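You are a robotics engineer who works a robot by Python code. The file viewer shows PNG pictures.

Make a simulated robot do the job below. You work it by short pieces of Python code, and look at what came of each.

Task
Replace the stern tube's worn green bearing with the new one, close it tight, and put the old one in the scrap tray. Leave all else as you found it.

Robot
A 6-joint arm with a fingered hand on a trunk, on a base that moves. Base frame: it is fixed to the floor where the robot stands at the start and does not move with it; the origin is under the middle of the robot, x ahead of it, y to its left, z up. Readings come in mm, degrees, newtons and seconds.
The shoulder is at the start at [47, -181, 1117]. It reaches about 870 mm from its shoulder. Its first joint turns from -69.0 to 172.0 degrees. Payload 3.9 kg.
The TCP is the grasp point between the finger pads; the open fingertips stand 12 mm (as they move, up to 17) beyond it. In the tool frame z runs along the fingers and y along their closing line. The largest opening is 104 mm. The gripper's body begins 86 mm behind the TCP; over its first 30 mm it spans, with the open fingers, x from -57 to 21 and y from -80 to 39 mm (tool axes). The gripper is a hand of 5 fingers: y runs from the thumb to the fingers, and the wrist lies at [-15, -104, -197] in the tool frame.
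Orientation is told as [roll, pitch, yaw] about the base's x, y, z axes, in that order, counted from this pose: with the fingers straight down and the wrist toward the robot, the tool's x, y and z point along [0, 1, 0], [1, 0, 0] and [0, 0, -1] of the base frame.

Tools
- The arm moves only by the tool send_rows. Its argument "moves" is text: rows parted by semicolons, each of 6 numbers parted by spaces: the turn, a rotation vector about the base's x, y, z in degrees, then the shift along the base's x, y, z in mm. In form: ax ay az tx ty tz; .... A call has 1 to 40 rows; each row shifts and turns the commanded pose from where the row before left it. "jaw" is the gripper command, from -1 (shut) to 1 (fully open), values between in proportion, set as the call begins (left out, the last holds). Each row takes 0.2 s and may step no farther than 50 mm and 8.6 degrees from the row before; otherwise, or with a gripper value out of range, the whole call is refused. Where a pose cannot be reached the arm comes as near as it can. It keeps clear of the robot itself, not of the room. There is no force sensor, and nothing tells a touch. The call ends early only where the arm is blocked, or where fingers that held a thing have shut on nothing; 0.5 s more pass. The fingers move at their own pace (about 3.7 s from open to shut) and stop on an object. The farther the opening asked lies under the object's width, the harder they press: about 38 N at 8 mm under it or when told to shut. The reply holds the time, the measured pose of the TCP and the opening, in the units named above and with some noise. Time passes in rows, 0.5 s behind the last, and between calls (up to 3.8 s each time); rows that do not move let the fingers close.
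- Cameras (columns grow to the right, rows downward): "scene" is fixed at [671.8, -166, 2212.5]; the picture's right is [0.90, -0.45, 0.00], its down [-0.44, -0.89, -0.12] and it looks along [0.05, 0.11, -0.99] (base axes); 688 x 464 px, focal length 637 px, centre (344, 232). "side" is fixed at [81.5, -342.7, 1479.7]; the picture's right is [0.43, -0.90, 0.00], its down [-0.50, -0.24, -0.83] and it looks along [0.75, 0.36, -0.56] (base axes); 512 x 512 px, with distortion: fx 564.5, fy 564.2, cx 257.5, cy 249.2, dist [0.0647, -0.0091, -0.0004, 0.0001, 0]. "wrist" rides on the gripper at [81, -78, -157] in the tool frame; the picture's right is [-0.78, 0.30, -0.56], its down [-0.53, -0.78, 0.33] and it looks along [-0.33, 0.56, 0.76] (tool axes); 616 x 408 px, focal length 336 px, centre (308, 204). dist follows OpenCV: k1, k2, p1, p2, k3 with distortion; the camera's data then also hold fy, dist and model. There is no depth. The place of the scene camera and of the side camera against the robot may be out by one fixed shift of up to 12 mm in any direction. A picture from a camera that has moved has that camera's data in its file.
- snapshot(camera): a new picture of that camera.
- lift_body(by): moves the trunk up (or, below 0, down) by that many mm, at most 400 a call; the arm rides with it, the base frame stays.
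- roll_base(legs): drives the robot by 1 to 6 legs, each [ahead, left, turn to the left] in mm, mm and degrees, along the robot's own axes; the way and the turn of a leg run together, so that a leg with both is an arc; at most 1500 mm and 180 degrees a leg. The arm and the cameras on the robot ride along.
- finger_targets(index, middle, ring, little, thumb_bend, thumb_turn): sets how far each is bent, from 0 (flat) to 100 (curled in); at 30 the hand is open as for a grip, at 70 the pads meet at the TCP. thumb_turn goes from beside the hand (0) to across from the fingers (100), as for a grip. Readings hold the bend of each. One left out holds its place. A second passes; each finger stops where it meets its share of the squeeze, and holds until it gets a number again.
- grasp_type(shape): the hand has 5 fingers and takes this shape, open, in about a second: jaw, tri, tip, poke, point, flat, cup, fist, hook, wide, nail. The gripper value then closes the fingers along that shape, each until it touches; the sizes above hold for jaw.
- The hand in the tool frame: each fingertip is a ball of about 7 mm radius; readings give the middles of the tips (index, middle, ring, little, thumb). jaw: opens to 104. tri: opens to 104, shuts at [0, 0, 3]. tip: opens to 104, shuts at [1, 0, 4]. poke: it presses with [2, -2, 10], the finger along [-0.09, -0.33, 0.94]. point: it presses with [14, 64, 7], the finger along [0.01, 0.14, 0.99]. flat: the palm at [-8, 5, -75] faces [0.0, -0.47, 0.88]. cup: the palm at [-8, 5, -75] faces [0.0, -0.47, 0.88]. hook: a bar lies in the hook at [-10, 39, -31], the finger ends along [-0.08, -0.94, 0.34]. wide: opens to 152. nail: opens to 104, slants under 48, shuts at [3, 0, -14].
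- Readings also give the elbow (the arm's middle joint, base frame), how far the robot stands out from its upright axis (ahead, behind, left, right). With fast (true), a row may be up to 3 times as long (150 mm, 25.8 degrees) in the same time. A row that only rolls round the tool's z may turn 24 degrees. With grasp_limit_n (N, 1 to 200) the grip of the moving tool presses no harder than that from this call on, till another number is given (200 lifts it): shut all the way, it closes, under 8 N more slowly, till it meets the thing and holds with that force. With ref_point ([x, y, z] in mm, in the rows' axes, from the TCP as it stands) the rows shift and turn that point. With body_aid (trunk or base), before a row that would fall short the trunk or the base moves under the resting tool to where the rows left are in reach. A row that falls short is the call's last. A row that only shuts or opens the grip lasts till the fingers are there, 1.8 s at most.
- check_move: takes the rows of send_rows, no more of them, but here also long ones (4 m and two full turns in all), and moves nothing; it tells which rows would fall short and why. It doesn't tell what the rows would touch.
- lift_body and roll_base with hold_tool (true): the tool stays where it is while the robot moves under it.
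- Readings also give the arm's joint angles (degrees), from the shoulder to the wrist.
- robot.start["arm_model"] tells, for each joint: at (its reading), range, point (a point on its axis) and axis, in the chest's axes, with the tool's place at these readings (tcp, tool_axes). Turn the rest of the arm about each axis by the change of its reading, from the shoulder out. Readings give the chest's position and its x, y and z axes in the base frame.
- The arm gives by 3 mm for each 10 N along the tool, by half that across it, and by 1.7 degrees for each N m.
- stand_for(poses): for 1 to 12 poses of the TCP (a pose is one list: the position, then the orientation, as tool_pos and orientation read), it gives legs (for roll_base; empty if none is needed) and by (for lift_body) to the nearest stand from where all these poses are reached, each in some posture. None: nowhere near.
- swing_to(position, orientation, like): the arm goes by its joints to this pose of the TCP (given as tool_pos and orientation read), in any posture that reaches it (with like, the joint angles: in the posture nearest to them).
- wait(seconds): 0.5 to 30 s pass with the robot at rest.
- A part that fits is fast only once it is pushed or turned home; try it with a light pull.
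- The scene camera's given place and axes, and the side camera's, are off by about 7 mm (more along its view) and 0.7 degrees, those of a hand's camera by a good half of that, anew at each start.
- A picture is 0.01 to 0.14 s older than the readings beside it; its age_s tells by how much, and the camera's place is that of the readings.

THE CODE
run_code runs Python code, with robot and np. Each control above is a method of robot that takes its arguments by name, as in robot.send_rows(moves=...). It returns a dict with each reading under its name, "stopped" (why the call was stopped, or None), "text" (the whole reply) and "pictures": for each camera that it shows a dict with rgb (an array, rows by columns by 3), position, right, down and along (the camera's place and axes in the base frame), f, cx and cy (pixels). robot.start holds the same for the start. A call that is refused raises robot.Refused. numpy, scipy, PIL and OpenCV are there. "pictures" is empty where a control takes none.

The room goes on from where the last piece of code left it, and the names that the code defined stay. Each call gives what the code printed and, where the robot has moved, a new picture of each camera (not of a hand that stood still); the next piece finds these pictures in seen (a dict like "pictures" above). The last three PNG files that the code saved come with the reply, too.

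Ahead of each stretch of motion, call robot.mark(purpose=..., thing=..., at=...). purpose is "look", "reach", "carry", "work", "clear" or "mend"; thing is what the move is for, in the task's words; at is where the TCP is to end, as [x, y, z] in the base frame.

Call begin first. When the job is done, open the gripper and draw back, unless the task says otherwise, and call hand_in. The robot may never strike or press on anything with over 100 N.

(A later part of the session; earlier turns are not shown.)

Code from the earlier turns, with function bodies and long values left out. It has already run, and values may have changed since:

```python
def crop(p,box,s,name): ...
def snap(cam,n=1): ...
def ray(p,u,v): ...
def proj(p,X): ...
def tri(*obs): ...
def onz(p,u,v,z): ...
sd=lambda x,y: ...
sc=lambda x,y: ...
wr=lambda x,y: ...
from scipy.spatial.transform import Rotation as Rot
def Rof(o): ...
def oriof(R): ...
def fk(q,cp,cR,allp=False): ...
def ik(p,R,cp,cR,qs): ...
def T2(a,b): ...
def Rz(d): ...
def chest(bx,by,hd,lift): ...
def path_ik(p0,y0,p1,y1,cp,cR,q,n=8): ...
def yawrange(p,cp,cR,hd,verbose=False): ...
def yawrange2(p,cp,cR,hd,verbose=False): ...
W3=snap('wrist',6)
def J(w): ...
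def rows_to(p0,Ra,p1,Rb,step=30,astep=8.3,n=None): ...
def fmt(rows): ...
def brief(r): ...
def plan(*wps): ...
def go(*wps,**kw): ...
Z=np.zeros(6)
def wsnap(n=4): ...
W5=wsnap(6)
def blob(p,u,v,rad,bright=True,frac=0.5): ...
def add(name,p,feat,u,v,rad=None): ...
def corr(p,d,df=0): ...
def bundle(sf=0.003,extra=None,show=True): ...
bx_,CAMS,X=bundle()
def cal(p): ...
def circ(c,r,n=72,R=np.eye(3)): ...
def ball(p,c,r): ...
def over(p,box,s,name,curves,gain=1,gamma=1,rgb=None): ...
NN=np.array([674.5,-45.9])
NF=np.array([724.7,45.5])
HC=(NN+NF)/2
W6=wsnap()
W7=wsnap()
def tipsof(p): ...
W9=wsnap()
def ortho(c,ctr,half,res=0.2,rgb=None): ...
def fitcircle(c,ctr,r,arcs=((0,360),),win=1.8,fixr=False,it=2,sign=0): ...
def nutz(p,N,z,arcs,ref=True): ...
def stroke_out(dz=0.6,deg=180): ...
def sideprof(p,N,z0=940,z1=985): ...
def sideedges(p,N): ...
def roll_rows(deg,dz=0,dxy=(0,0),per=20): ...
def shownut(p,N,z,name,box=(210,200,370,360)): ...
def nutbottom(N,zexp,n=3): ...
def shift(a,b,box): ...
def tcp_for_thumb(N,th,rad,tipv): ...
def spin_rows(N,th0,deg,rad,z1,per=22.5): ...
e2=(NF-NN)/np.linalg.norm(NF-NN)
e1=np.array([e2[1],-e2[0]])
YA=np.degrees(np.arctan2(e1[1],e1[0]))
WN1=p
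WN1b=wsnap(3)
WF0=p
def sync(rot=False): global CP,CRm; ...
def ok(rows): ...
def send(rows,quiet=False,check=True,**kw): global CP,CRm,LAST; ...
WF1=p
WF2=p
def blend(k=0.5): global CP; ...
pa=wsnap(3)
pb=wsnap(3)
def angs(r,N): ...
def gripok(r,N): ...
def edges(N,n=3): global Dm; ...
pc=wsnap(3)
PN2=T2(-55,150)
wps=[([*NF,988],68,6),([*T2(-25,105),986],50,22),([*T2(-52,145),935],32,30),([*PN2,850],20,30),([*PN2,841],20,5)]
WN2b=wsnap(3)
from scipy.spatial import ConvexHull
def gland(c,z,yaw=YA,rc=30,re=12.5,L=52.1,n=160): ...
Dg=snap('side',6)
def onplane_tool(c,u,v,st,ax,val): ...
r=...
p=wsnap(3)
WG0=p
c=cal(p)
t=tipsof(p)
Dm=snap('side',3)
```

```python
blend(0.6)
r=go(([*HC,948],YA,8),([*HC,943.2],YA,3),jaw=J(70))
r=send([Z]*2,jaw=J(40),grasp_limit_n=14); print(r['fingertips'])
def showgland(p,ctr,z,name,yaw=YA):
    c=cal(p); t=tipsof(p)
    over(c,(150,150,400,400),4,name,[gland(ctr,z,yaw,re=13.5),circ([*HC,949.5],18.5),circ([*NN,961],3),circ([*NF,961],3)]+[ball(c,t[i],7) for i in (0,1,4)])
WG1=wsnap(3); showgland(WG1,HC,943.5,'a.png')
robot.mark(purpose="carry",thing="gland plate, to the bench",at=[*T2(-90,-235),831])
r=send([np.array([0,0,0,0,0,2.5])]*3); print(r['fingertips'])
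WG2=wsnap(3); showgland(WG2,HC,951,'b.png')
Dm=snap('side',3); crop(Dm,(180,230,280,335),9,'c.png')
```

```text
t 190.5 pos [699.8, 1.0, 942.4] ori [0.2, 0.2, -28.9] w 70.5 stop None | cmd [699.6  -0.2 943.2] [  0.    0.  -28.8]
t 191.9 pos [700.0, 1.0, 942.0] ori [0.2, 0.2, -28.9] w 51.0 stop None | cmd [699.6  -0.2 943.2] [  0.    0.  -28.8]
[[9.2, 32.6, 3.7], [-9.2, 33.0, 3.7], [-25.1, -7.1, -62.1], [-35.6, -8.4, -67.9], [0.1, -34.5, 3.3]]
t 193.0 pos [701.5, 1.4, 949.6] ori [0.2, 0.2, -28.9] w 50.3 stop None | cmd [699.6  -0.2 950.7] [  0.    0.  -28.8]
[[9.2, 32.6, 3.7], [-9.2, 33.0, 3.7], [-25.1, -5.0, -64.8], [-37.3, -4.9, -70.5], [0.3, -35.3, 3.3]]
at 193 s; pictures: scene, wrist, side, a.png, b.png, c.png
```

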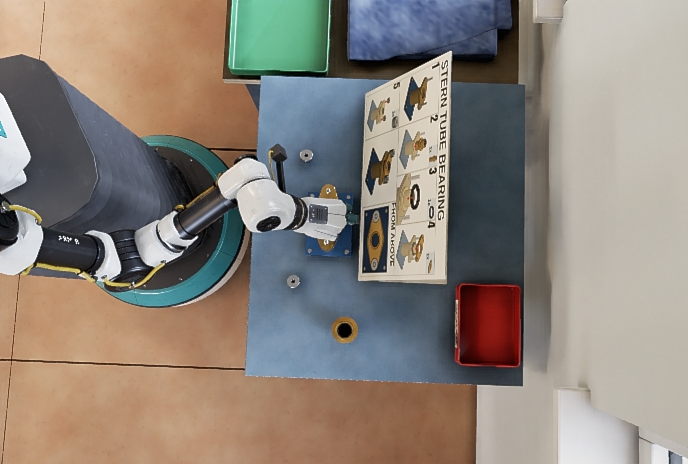

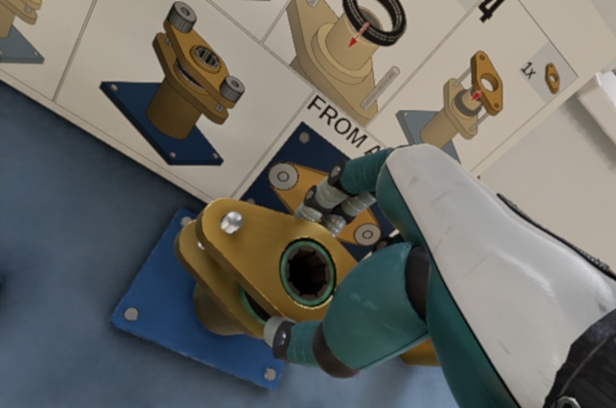

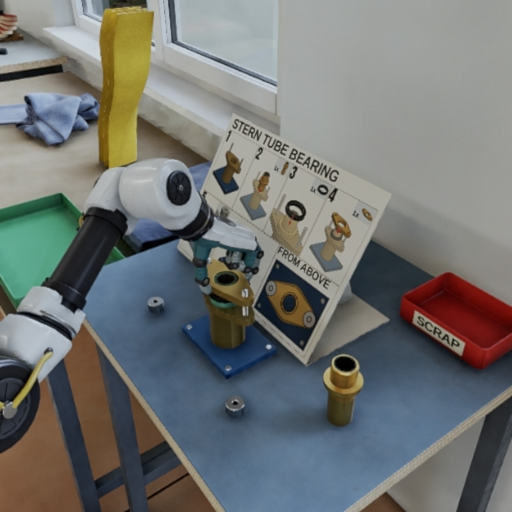

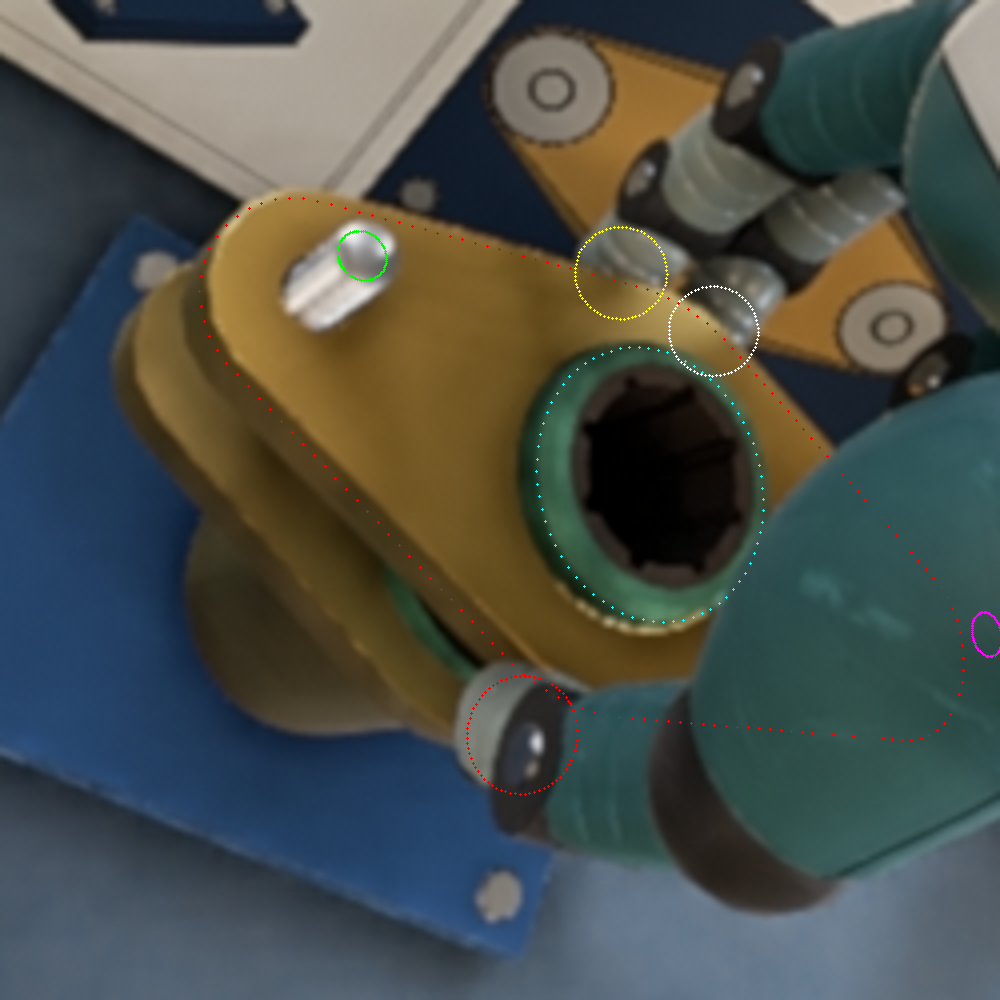

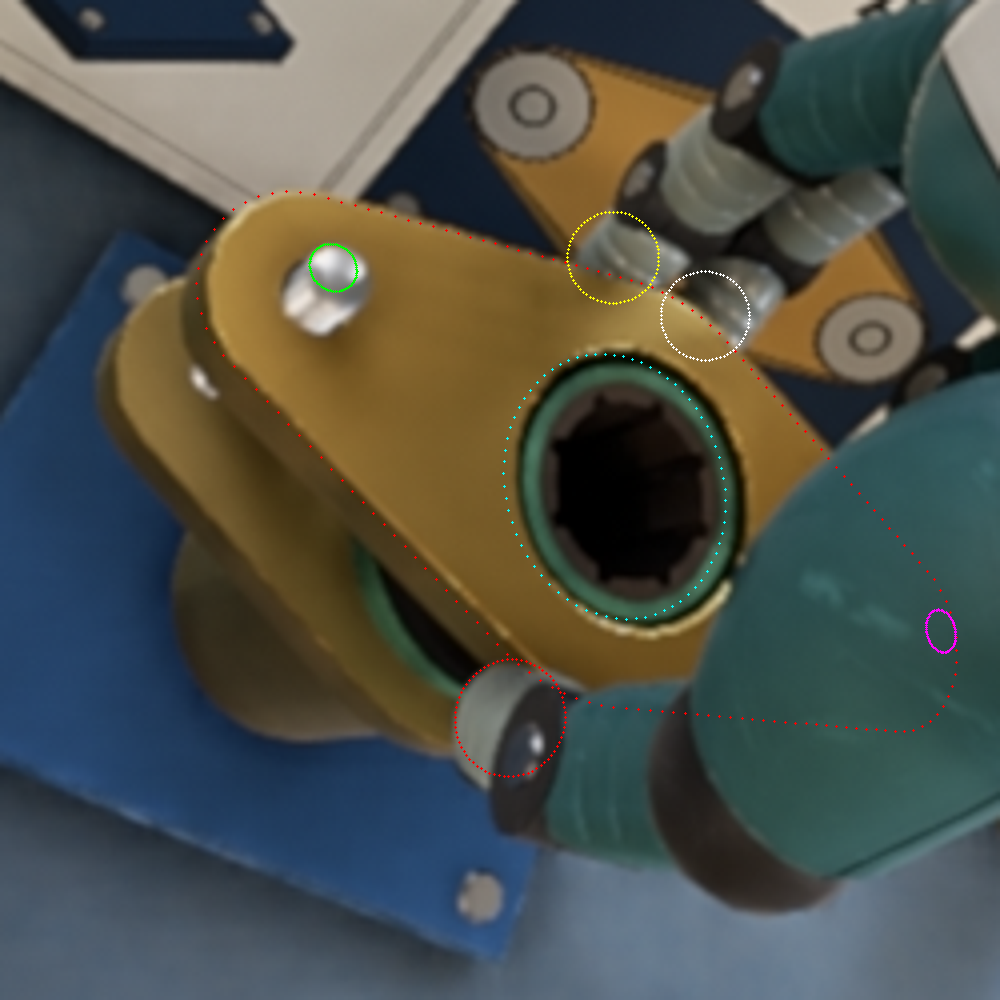

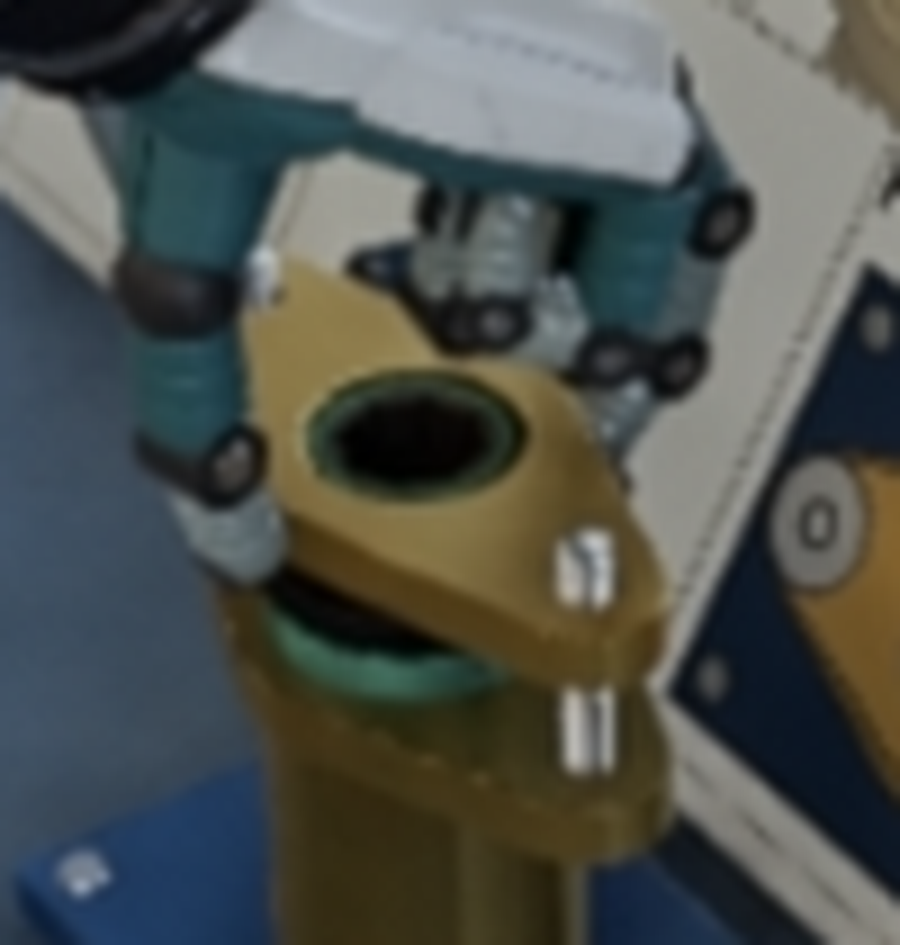

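```python
Ms=[];Rs=[]
for p in (W3,W5,W6,W7,W9,WN1,WN1b,WF0,WF1,WF2,WN2b,WG0,WG1,WG2,pa,pb,pc):
    R=Rof(p['st']['orientation']); Ms.append(R.T@(p['position']-np.array(p['st']['tool_pos']))); Rs.append(R.T@np.array([p['right'],p['down'],p['along']]).T)
print(np.array(Ms).round(1))
p0=robot.start['pictures']['wrist']; R=Rof(robot.start['orientation']); print(R.T@(p0['position']-np.array(robot.start['tool_pos'])))
MP=np.median(Ms,0); MR=Rot.from_matrix(Rs).mean().as_matrix(); print(MP,Rot.from_matrix(MR.T@R.T@np.array([p0['right'],p0['down'],p0['along']]).T).as_rotvec(degrees=True))
def toolof(p):
    R=np.array([p['right'],p['down'],p['along']]).T@MR.T; return p['position']-R@MP,R
r=go(([*HC,976],YA,5))
WG3=wsnap(3); showgland(WG3,HC,976,'a.png'); print(toolof(WG3)[0].round(1)); DG3=snap('side',3); crop(DG3,(180,230,280,335),9,'c.png')
```

```text
[[  81.8  -76.7 -157.6]
 [  83.5  -78.2 -156.5]
 [  80.6  -76.4 -156. ]
 [  81.7  -76.7 -155.7]
 [  83.1  -78.1 -158. ]
 [  79.6  -77.4 -156.7]
 [  79.9  -77.7 -156.9]
 [  83.3  -78.5 -158.1]
 [  82.   -77.7 -157.1]
 [  81.7  -78.2 -156.2]
 [  80.1  -77.8 -157. ]
 [  81.   -78.7 -157. ]
 [  82.1  -75.7 -157.3]
 [  80.4  -77.9 -158.2]
 [  82.7  -77.7 -157.4]
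 [  81.8  -77.4 -156.8]
 [  81.9  -79.5 -157.2]]
[  81.93531289  -77.45711395 -158.3       ]
[  81.78779234  -77.73307532 -157.04451365] [-0.11663128  0.06167818  0.08555286]
t 194.6 pos [699.7, 0.9, 974.9] ori [0.2, 0.2, -28.9] w 50.3 stop None | cmd [699.6  -0.2 976. ] [  0.    0.  -28.8]
[700.4  -1.5 972.2]
at 195 s; pictures: scene, wrist, side, a.png, c.png
```

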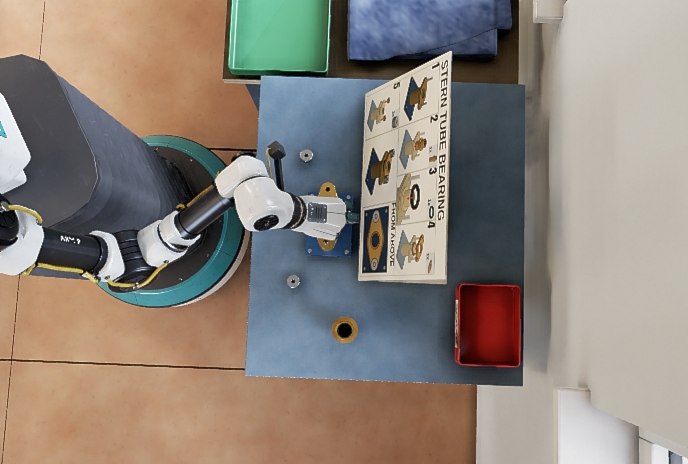

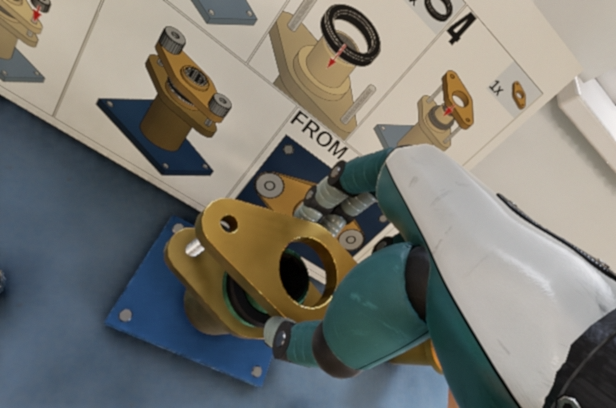

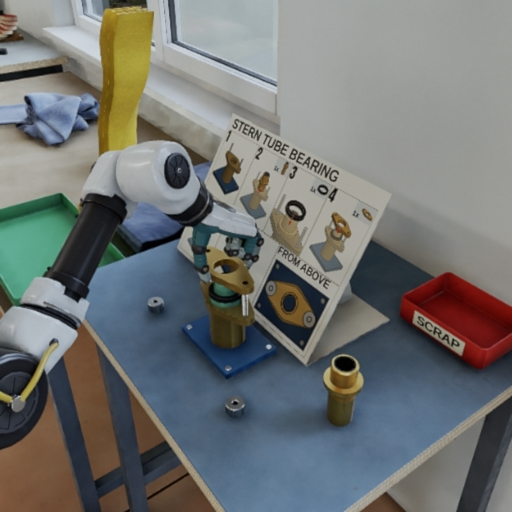

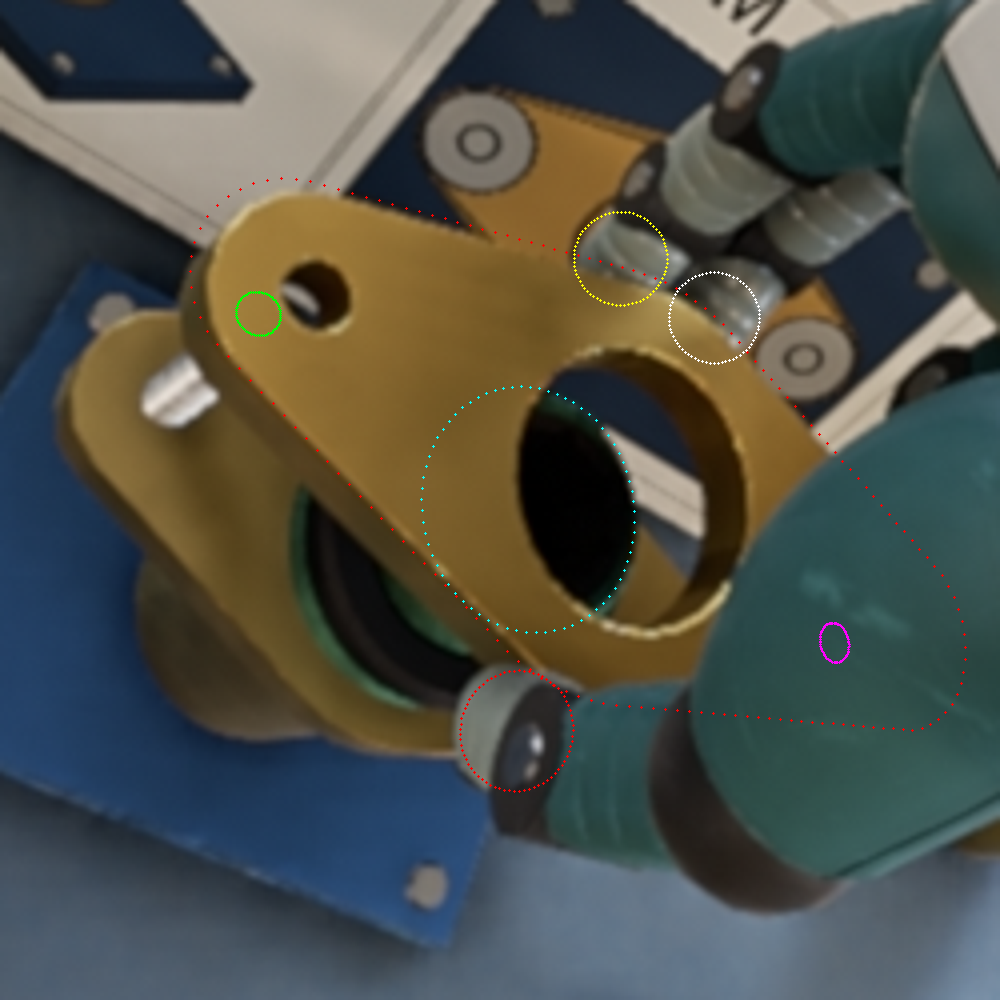

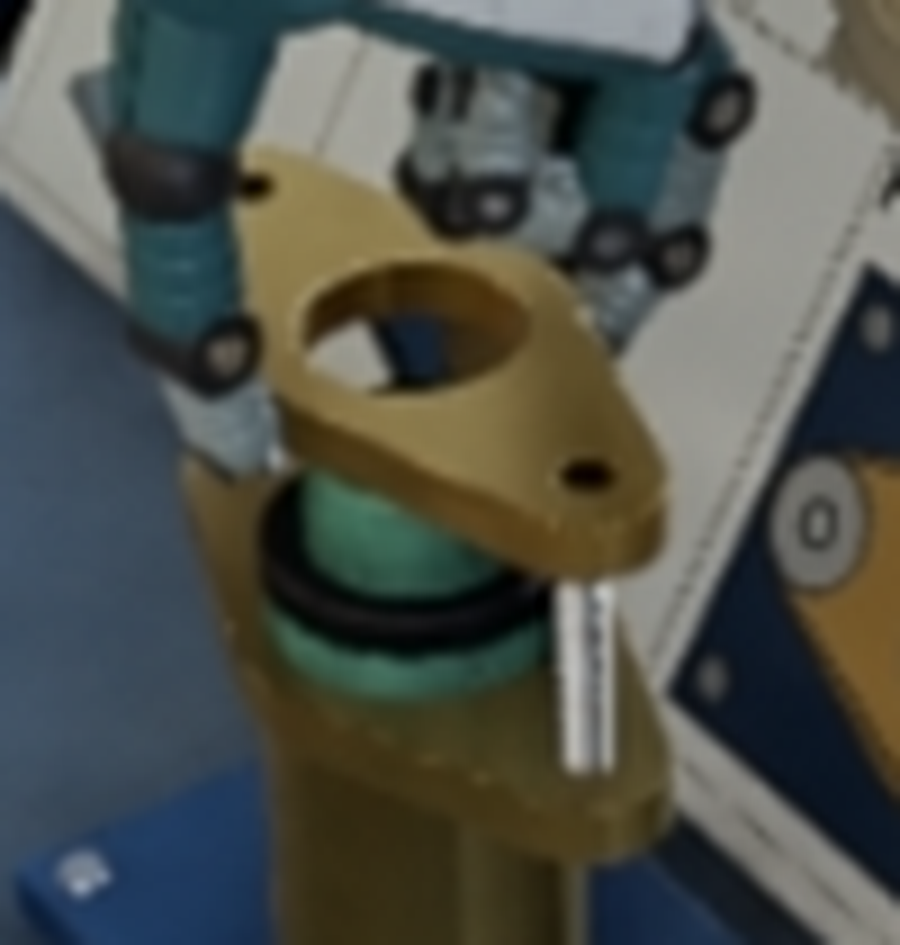

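```python
PG=T2(-88,-240)
blend(0.7)
wps=[([*HC,986],YA,11),([*T2(-25,-80),990],YA,25),([*T2(-62,-165),970],YA,32),([*T2(-85,-230),910],YA,32),([*PG,848],YA,22),([*PG,838],YA,5)]
robot.mark(purpose="carry",thing="gland plate, to the bench",at=[*PG,831])
r=go(*wps); blend(0.6)
r=go(([*PG,831.0],YA,2.5))
WG4=wsnap(3)
robot.mark(purpose="clear",thing="gland plate",at=[*PG,860])
r=send([Z],jaw=J(70)); WG5=wsnap(3); showgland(WG5,PG,830.5,'a.png')
Dg=snap('side',8); Sg=snap('scene',8)
over(CAMS['D'],(190,250,270,335),12,'b.png',[circ([*HC,928],28),circ([*HC,933],24),circ([*HC,922],27.5),circ([*HC,949],18.5),circ([*HC,915.5],27.5)],gamma=.6,rgb=Dg['rgb'])
over(CAMS['S'],(305,180,355,255),14,'c.png',[circ([*HC,928],28),circ([*HC,949],18.5)],gamma=.6,rgb=Sg['rgb'])
```

```text
Traceback (most recent call last):
  File "code50", line 6, in <module>
    r=go(*wps); blend(0.6)
  File "code11", line 27, in go
    def go(*wps,**kw): return send(plan(*wps),**kw)
                              ~~~~^^^^^^^^^^^^^^^^^
  File "code33", line 6, in send
    if not good: raise RuntimeError(t)
                 ^^^^^^^^^^^^^^^^^^^^^
RuntimeError: would fall short: row 7, 8, 9, 10, 11 (row 7: the arm can't take that pose from this posture; short by 8.0 mm and 0.0 degrees; another posture of the arm reaches the last pose; with body_aid the robot looks for a place from which the rows are in reach)
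at 195 s; pictures: scene, wrist, side
```

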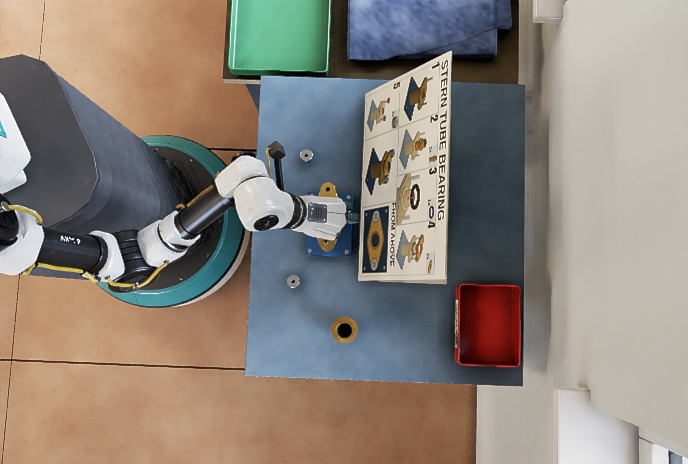

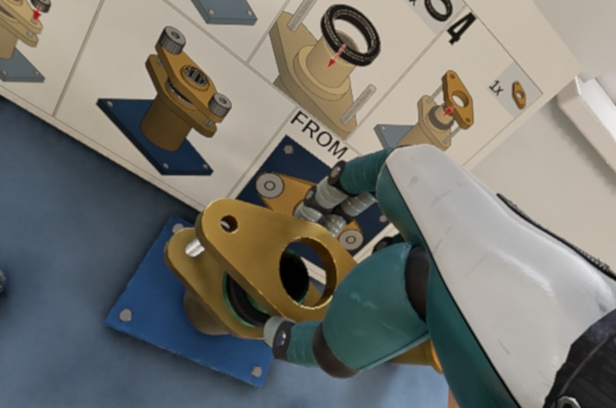

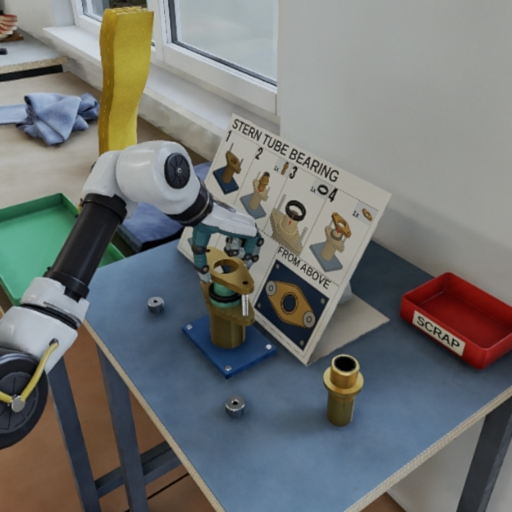

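```python
for (a,b,y) in ((-112,10,YA),(-112,-10,YA),(-60,-235,-60),(-75,-235,-75)):
    P_=T2(a,b); print(a,b,y,ok(plan(([*HC,986],YA,50),([*(P_*.8+HC*.2),980],y,50),([*P_,930],y,50),([*P_,831],y,50))))
NB=X['new'][:2].copy(); print((NB-HC)@e1,(NB-HC)@e2)
for y in (YA,-50,-70):
    print('new',y,ok(plan(([*HC,1050],y,50),([*NB,1000],y,50),([*NB,910],y,50))))
for (a,b) in ((150,-230),(-20,230),(0,-140),(10,125)):
  for y in (-50,YA,10):
    P_=T2(a,b); print('old',a,b,y,ok(plan(([*HC,1050],YA,50),([*P_,1020],y,50),([*P_,910],y,50)))[1][:90])
```

```text
-112 10 -28.777093179126364 (False, "would fall short: row 5, 7 (row 5: the arm would meet the robot's body; short by 9.0 mm and 0.0 degrees; the last pose is in reach with the trunk moved by -200.0 mm; with body_aid the robot looks for a place from which the rows are in reach)")
-112 -10 -28.777093179126364 (True, 'every row is in reach')
-60 -235 -60 (False, "would fall short: row 6, 7 (row 6: the arm can't take that pose from this posture; short by 33.0 mm and 0.0 degrees; another posture of the arm reaches the last pose; with body_aid the robot looks for a place from which the rows are in reach)")
-75 -235 -75 (True, 'every row is in reach')
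42.87646936551861 -225.37563186707888
new -28.777093179126364 (False, "would fall short: row 7 (row 7: the arm can't take that pose from this posture; short by 47.0 mm and 0.0 degrees; another posture of the arm reaches the last pose; with body_aid the robot looks for a place from which the rows are in reach)")
new -50 (True, 'every row is in reach')
new -70 (True, 'every row is in reach')
old 150 -230 -50 every row is in reach
old 150 -230 -28.777093179126364 every row is in reach
old 150 -230 10 would fall short: row 11 (row 11: the arm is stretched; short by 5.0 mm and 0.0 degrees; t
old -20 230 -50 would fall short: row 5, 6, 7, 8, 9, 10 (row 5: the arm would meet the robot's body; short
old -20 230 -28.777093179126364 would fall short: row 6, 7, 8, 9, 10 (row 6: the arm would meet the robot's body; short by
old -20 230 10 would fall short: row 7, 8, 9, 10 (row 7: the arm would meet the robot's body; short by 12
old 0 -140 -50 every row is in reach
old 0 -140 -28.777093179126364 would fall short: row 5 (row 5: the arm can't take that pose from this posture; short by 6
old 0 -140 10 would fall short: row 6, 7 (row 6: the arm can't take that pose from this posture; short b
old 10 125 -50 every row is in reach
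old 10 125 -28.777093179126364 every row is in reach
old 10 125 10 every row is in reach
at 195 s; pictures: scene, wrist, side
```

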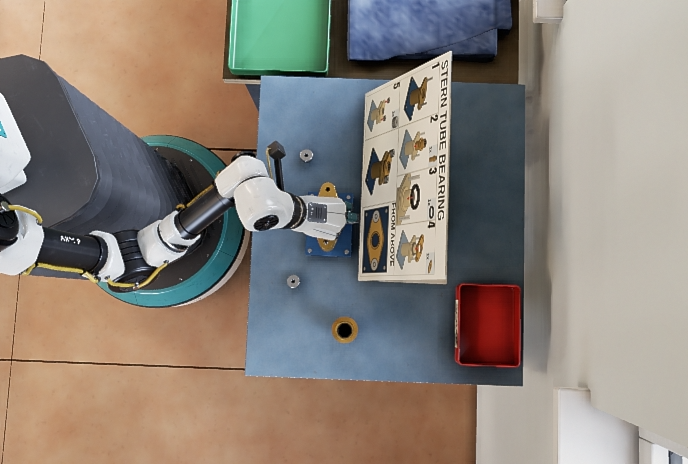

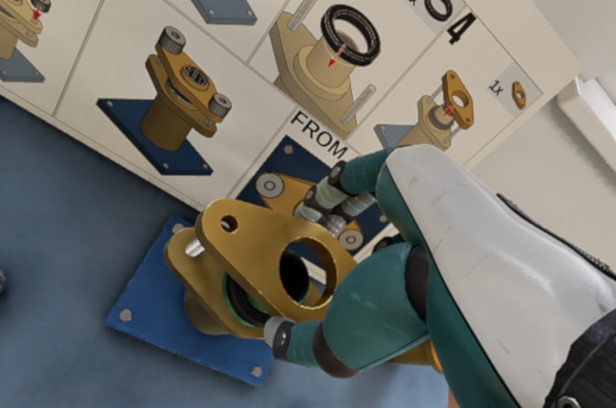

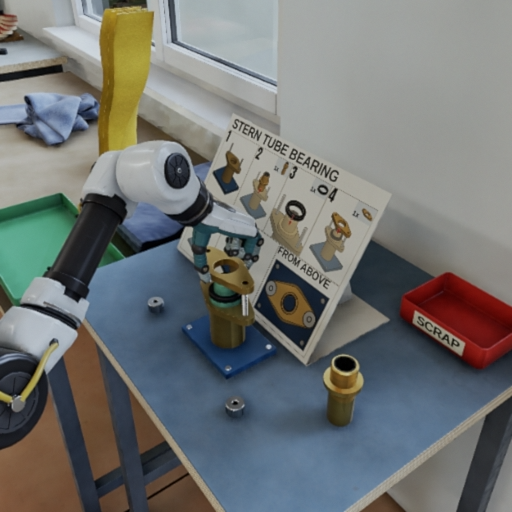

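```python
def toT(P): return np.array([(P[:2]-HC)@e1,(P[:2]-HC)@e2]).round(1)
print([toT(onz(CAMS['S'],u,v,820)) for u,v in ((246,376),(261,76),(523,385))])
PG=T2(-112,-22)
wps=[([*HC,986],YA,11),([*T2(-95,-20),984],YA,28),([*PG,955],YA,25),([*PG,848],YA,30),([*PG,838],YA,5)]
robot.mark(purpose="carry",thing="gland plate, to the bench",at=[*PG,831])
r=go(*wps); blend(0.6)
r=go(([*PG,831.0],YA,2.5))
WG4=wsnap(3)
robot.mark(purpose="clear",thing="gland plate",at=[*PG,860])
r=send([Z],jaw=J(68)); WG5=wsnap(3); showgland(WG5,PG,830.5,'a.png')
Dg=snap('side',8); Sg=snap('scene',8)
over(CAMS['D'],(190,250,270,335),12,'b.png',[circ([*HC,928],28),circ([*HC,933],24),circ([*HC,922],27.5),circ([*HC,949],18.5),circ([*HC,915.5],27.5)],gamma=.6,rgb=Dg['rgb'])
over(CAMS['S'],(305,180,355,255),14,'c.png',[circ([*HC,928],28),circ([*HC,949],18.5)],gamma=.6,rgb=Sg['rgb'])
```

```text
[array([-166.3, -335.8]), array([-168.4,  331.4]), array([ 428.5, -331.4])]
t 198.1 pos [591.3, 35.0, 836.8] ori [0.2, 0.2, -28.9] w 50.3 stop None | cmd [590.8  34.4 838. ] [  0.    0.  -28.8]
t 199.0 pos [592.9, 34.3, 832.2] ori [0.3, 0.2, -28.9] w 50.3 stop None | cmd [590.8  34.4 831. ] [  0.    0.  -28.8]
t 200.3 pos [592.8, 34.3, 832.2] ori [0.2, -0.2, -28.9] w 70.6 stop None | cmd [590.8  34.4 831. ] [  0.    0.  -28.8]
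at 200 s; pictures: scene, wrist, side, a.png, b.png, c.png
```

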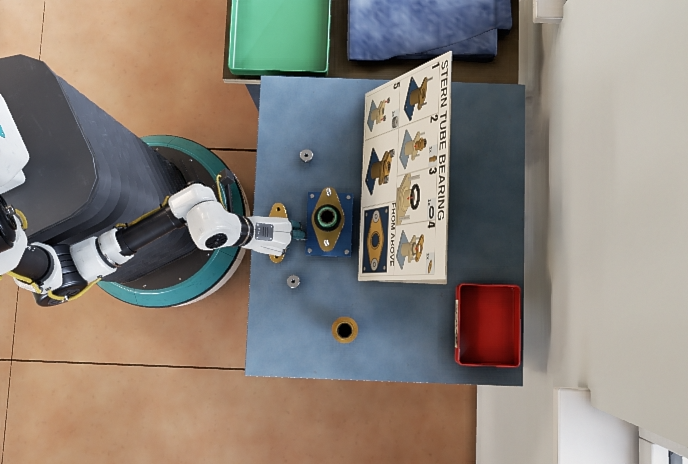

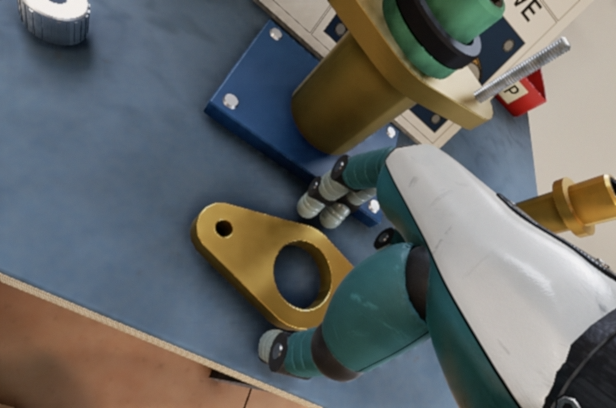

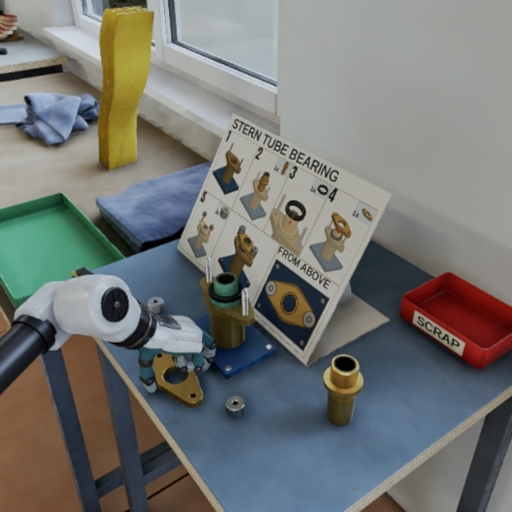

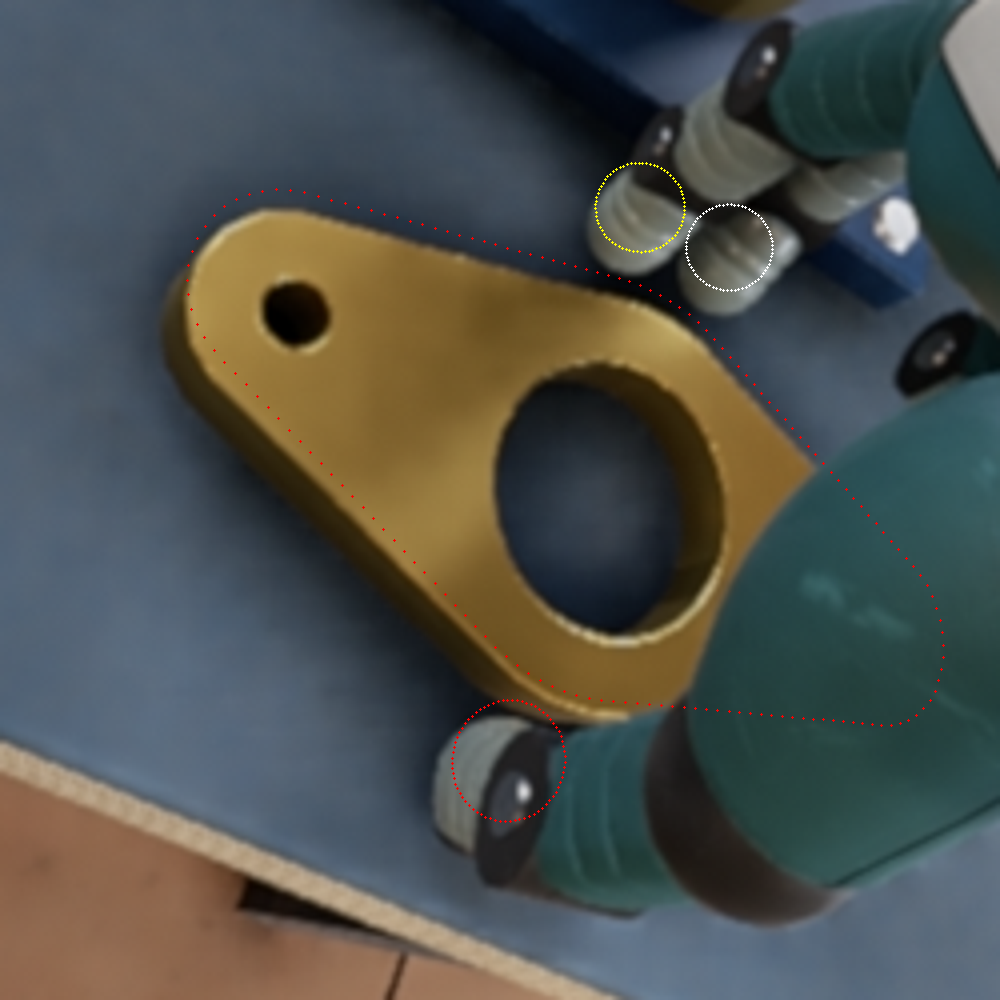

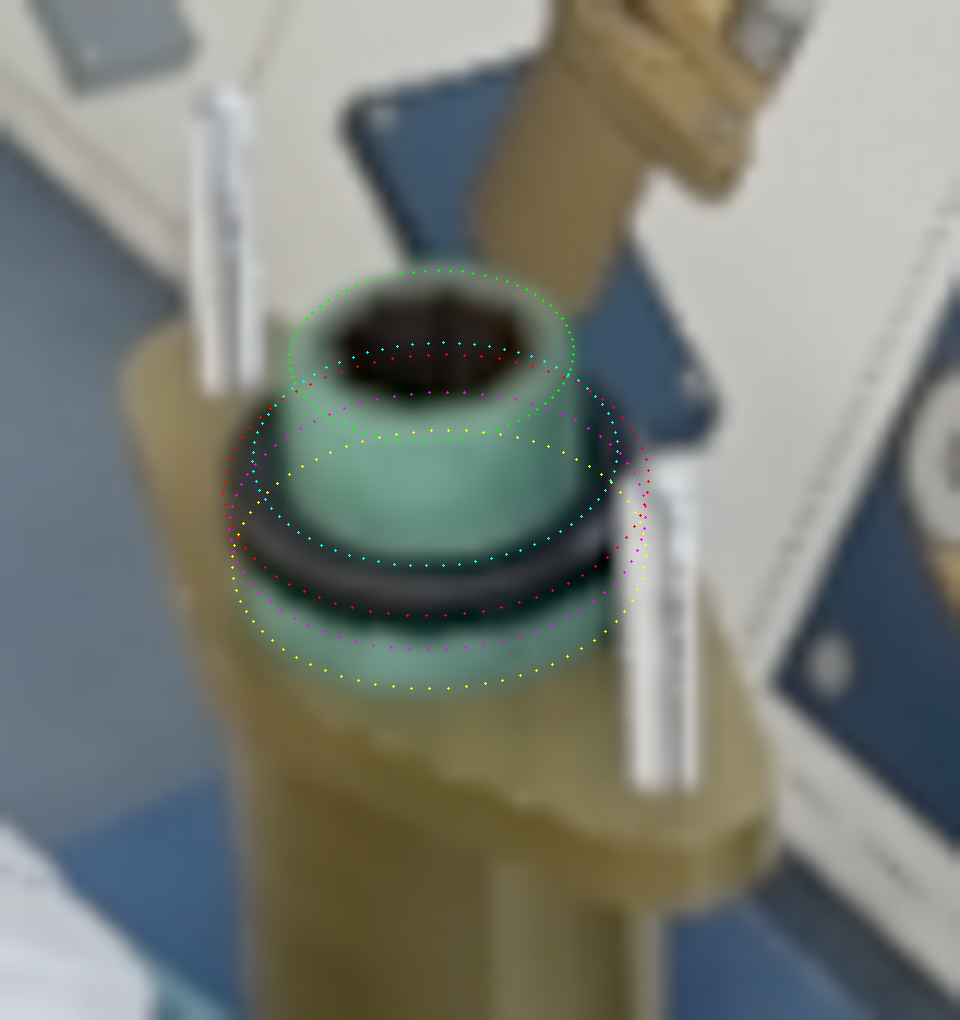

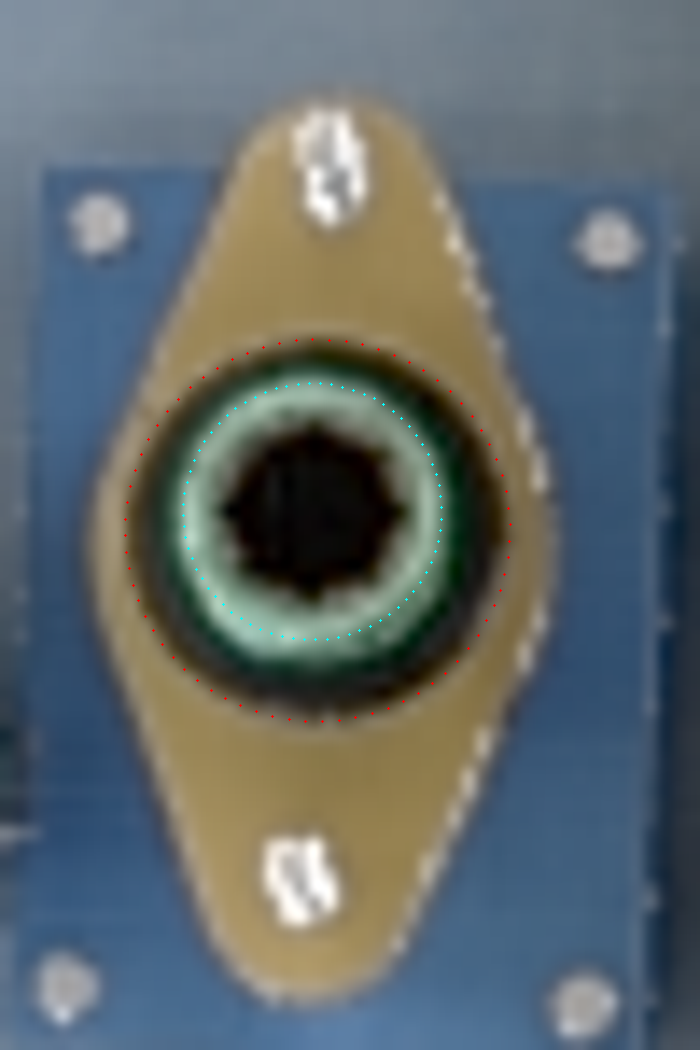

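```python
crop(np.clip(255*(WG5['rgb']/255)**.55,0,255),(350,0,520,130),7,'a.png')
c=cal(WG5)
over(c,(350,0,520,130),7,'b.png',[circ([*HC,925],27.5),circ([*HC,932],27.5),circ([*HC,933],20.5),circ([*HC,949],18.5),circ([*HC,917],27.5)],gamma=.55)
c=CAMS['W0']
over(c,(70,20,150,125),9,'c.png',[circ([*NB,923.5],18),circ([*NB,898],27),circ([*NB,892],27),circ([*NB,820],18.5),circ([*NB,898],19)],gamma=.8)
```

```text
at 200 s; pictures: a.png, b.png, c.png
```

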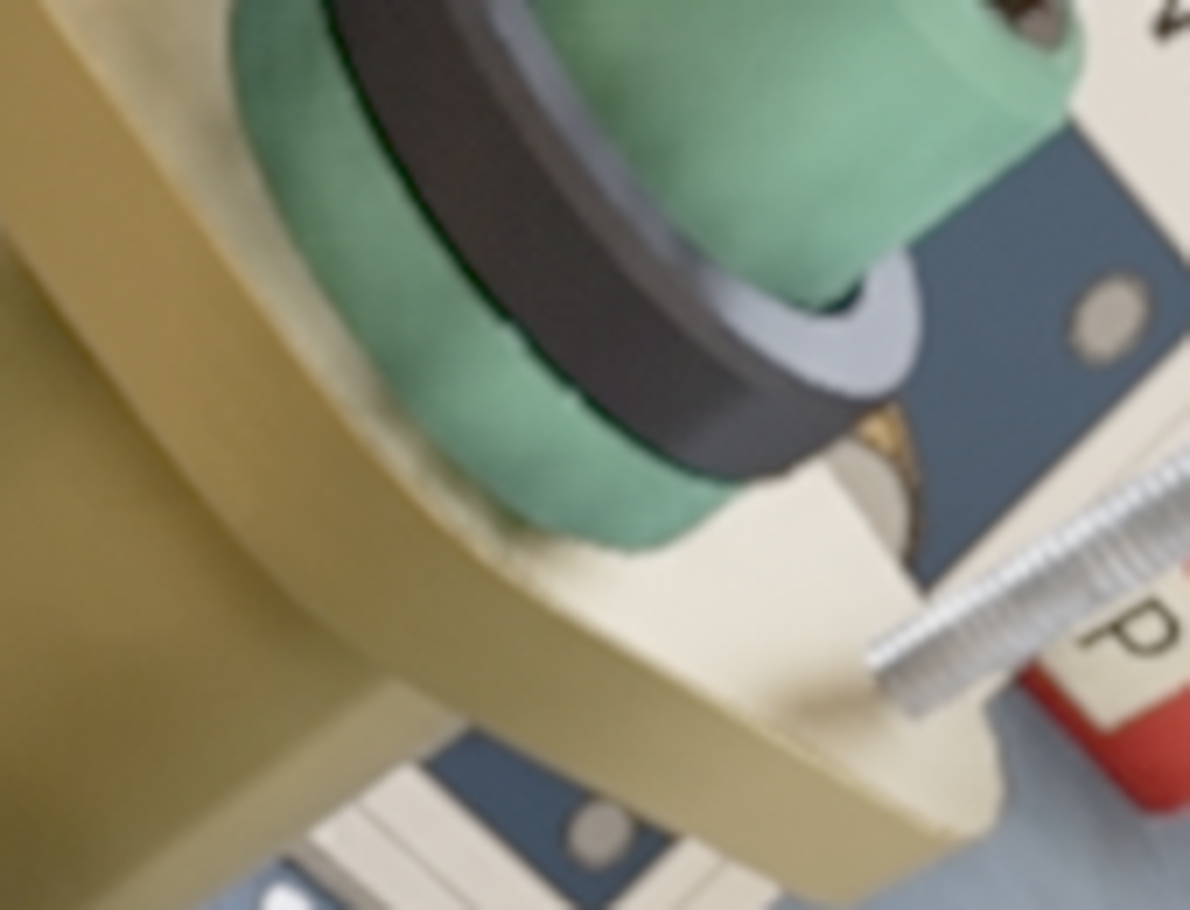

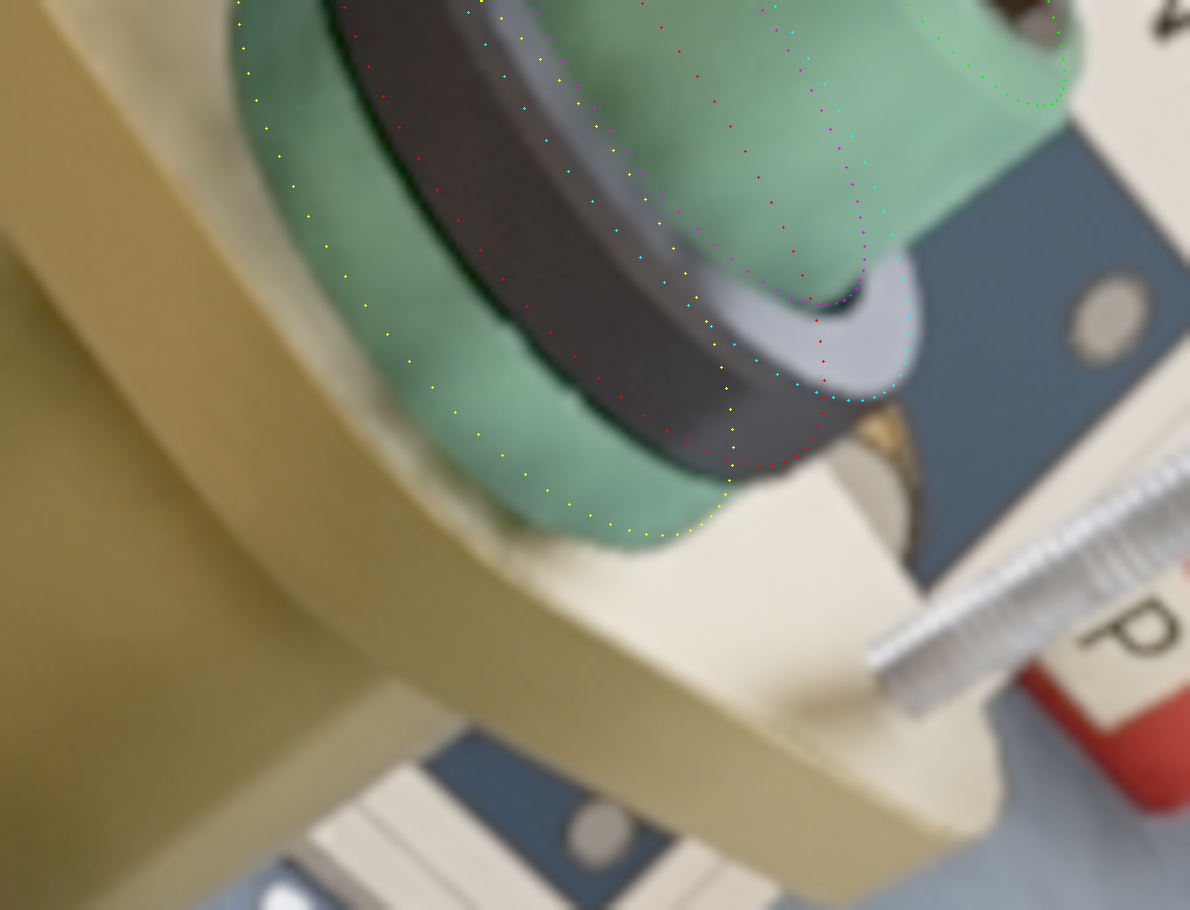

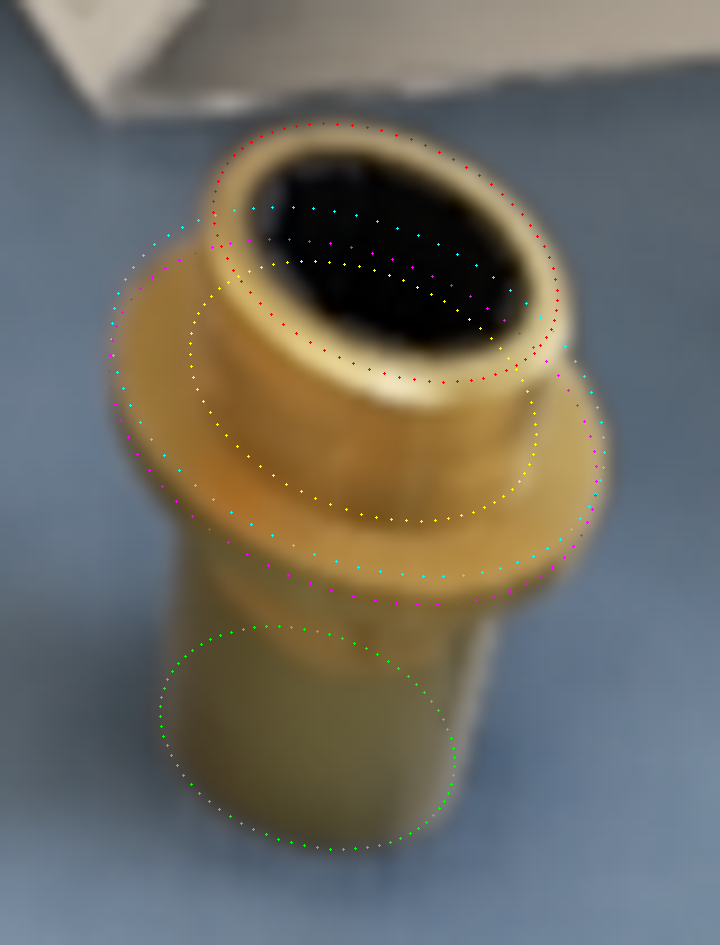

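```python
robot.mark(purpose="reach",thing="worn green bearing",at=[*HC,946])
blend(0.6)
r=go(([*PG,860],YA,15),([*PG,950],YA,32),([*T2(-75,-14),982],YA,26),([*T2(-10,0),980],YA,24),([*HC,966],YA,9),jaw=J(68))
blend(0.6)
r=go(([*HC,952],YA,7),([*HC,946.5],YA,3),jaw=J(50))
def showb(p,ctr,ztop,name,box=(190,190,380,380)):
    c=cal(p); over(c,box,5,name,[circ([*ctr,ztop],17.5),circ([*ctr,ztop],15.3),circ([*ctr,ztop-17],28),circ([*ctr,ztop-35],27.5),circ([*NF,961],3)]+[circ(X[k],4) for k in ('s1','s2','s3','s4')])
WO0=wsnap(3); showb(WO0,HC,950,'a.png'); print(toolof(WO0)[0].round(1))
```

```text
t 203.6 pos [700.3, 0.3, 965.9] ori [0.2, 0.2, -29.0] w 68.8 stop None | cmd [699.6  -0.2 966. ] [  0.    0.  -28.8]
t 204.7 pos [699.0, -1.3, 945.4] ori [0.2, 0.2, -29.0] w 49.6 stop None | cmd [699.6  -0.2 946.5] [  0.    0.  -28.8]
[699.2  -1.4 944.9]
at 205 s; pictures: scene, wrist, side, a.png
```

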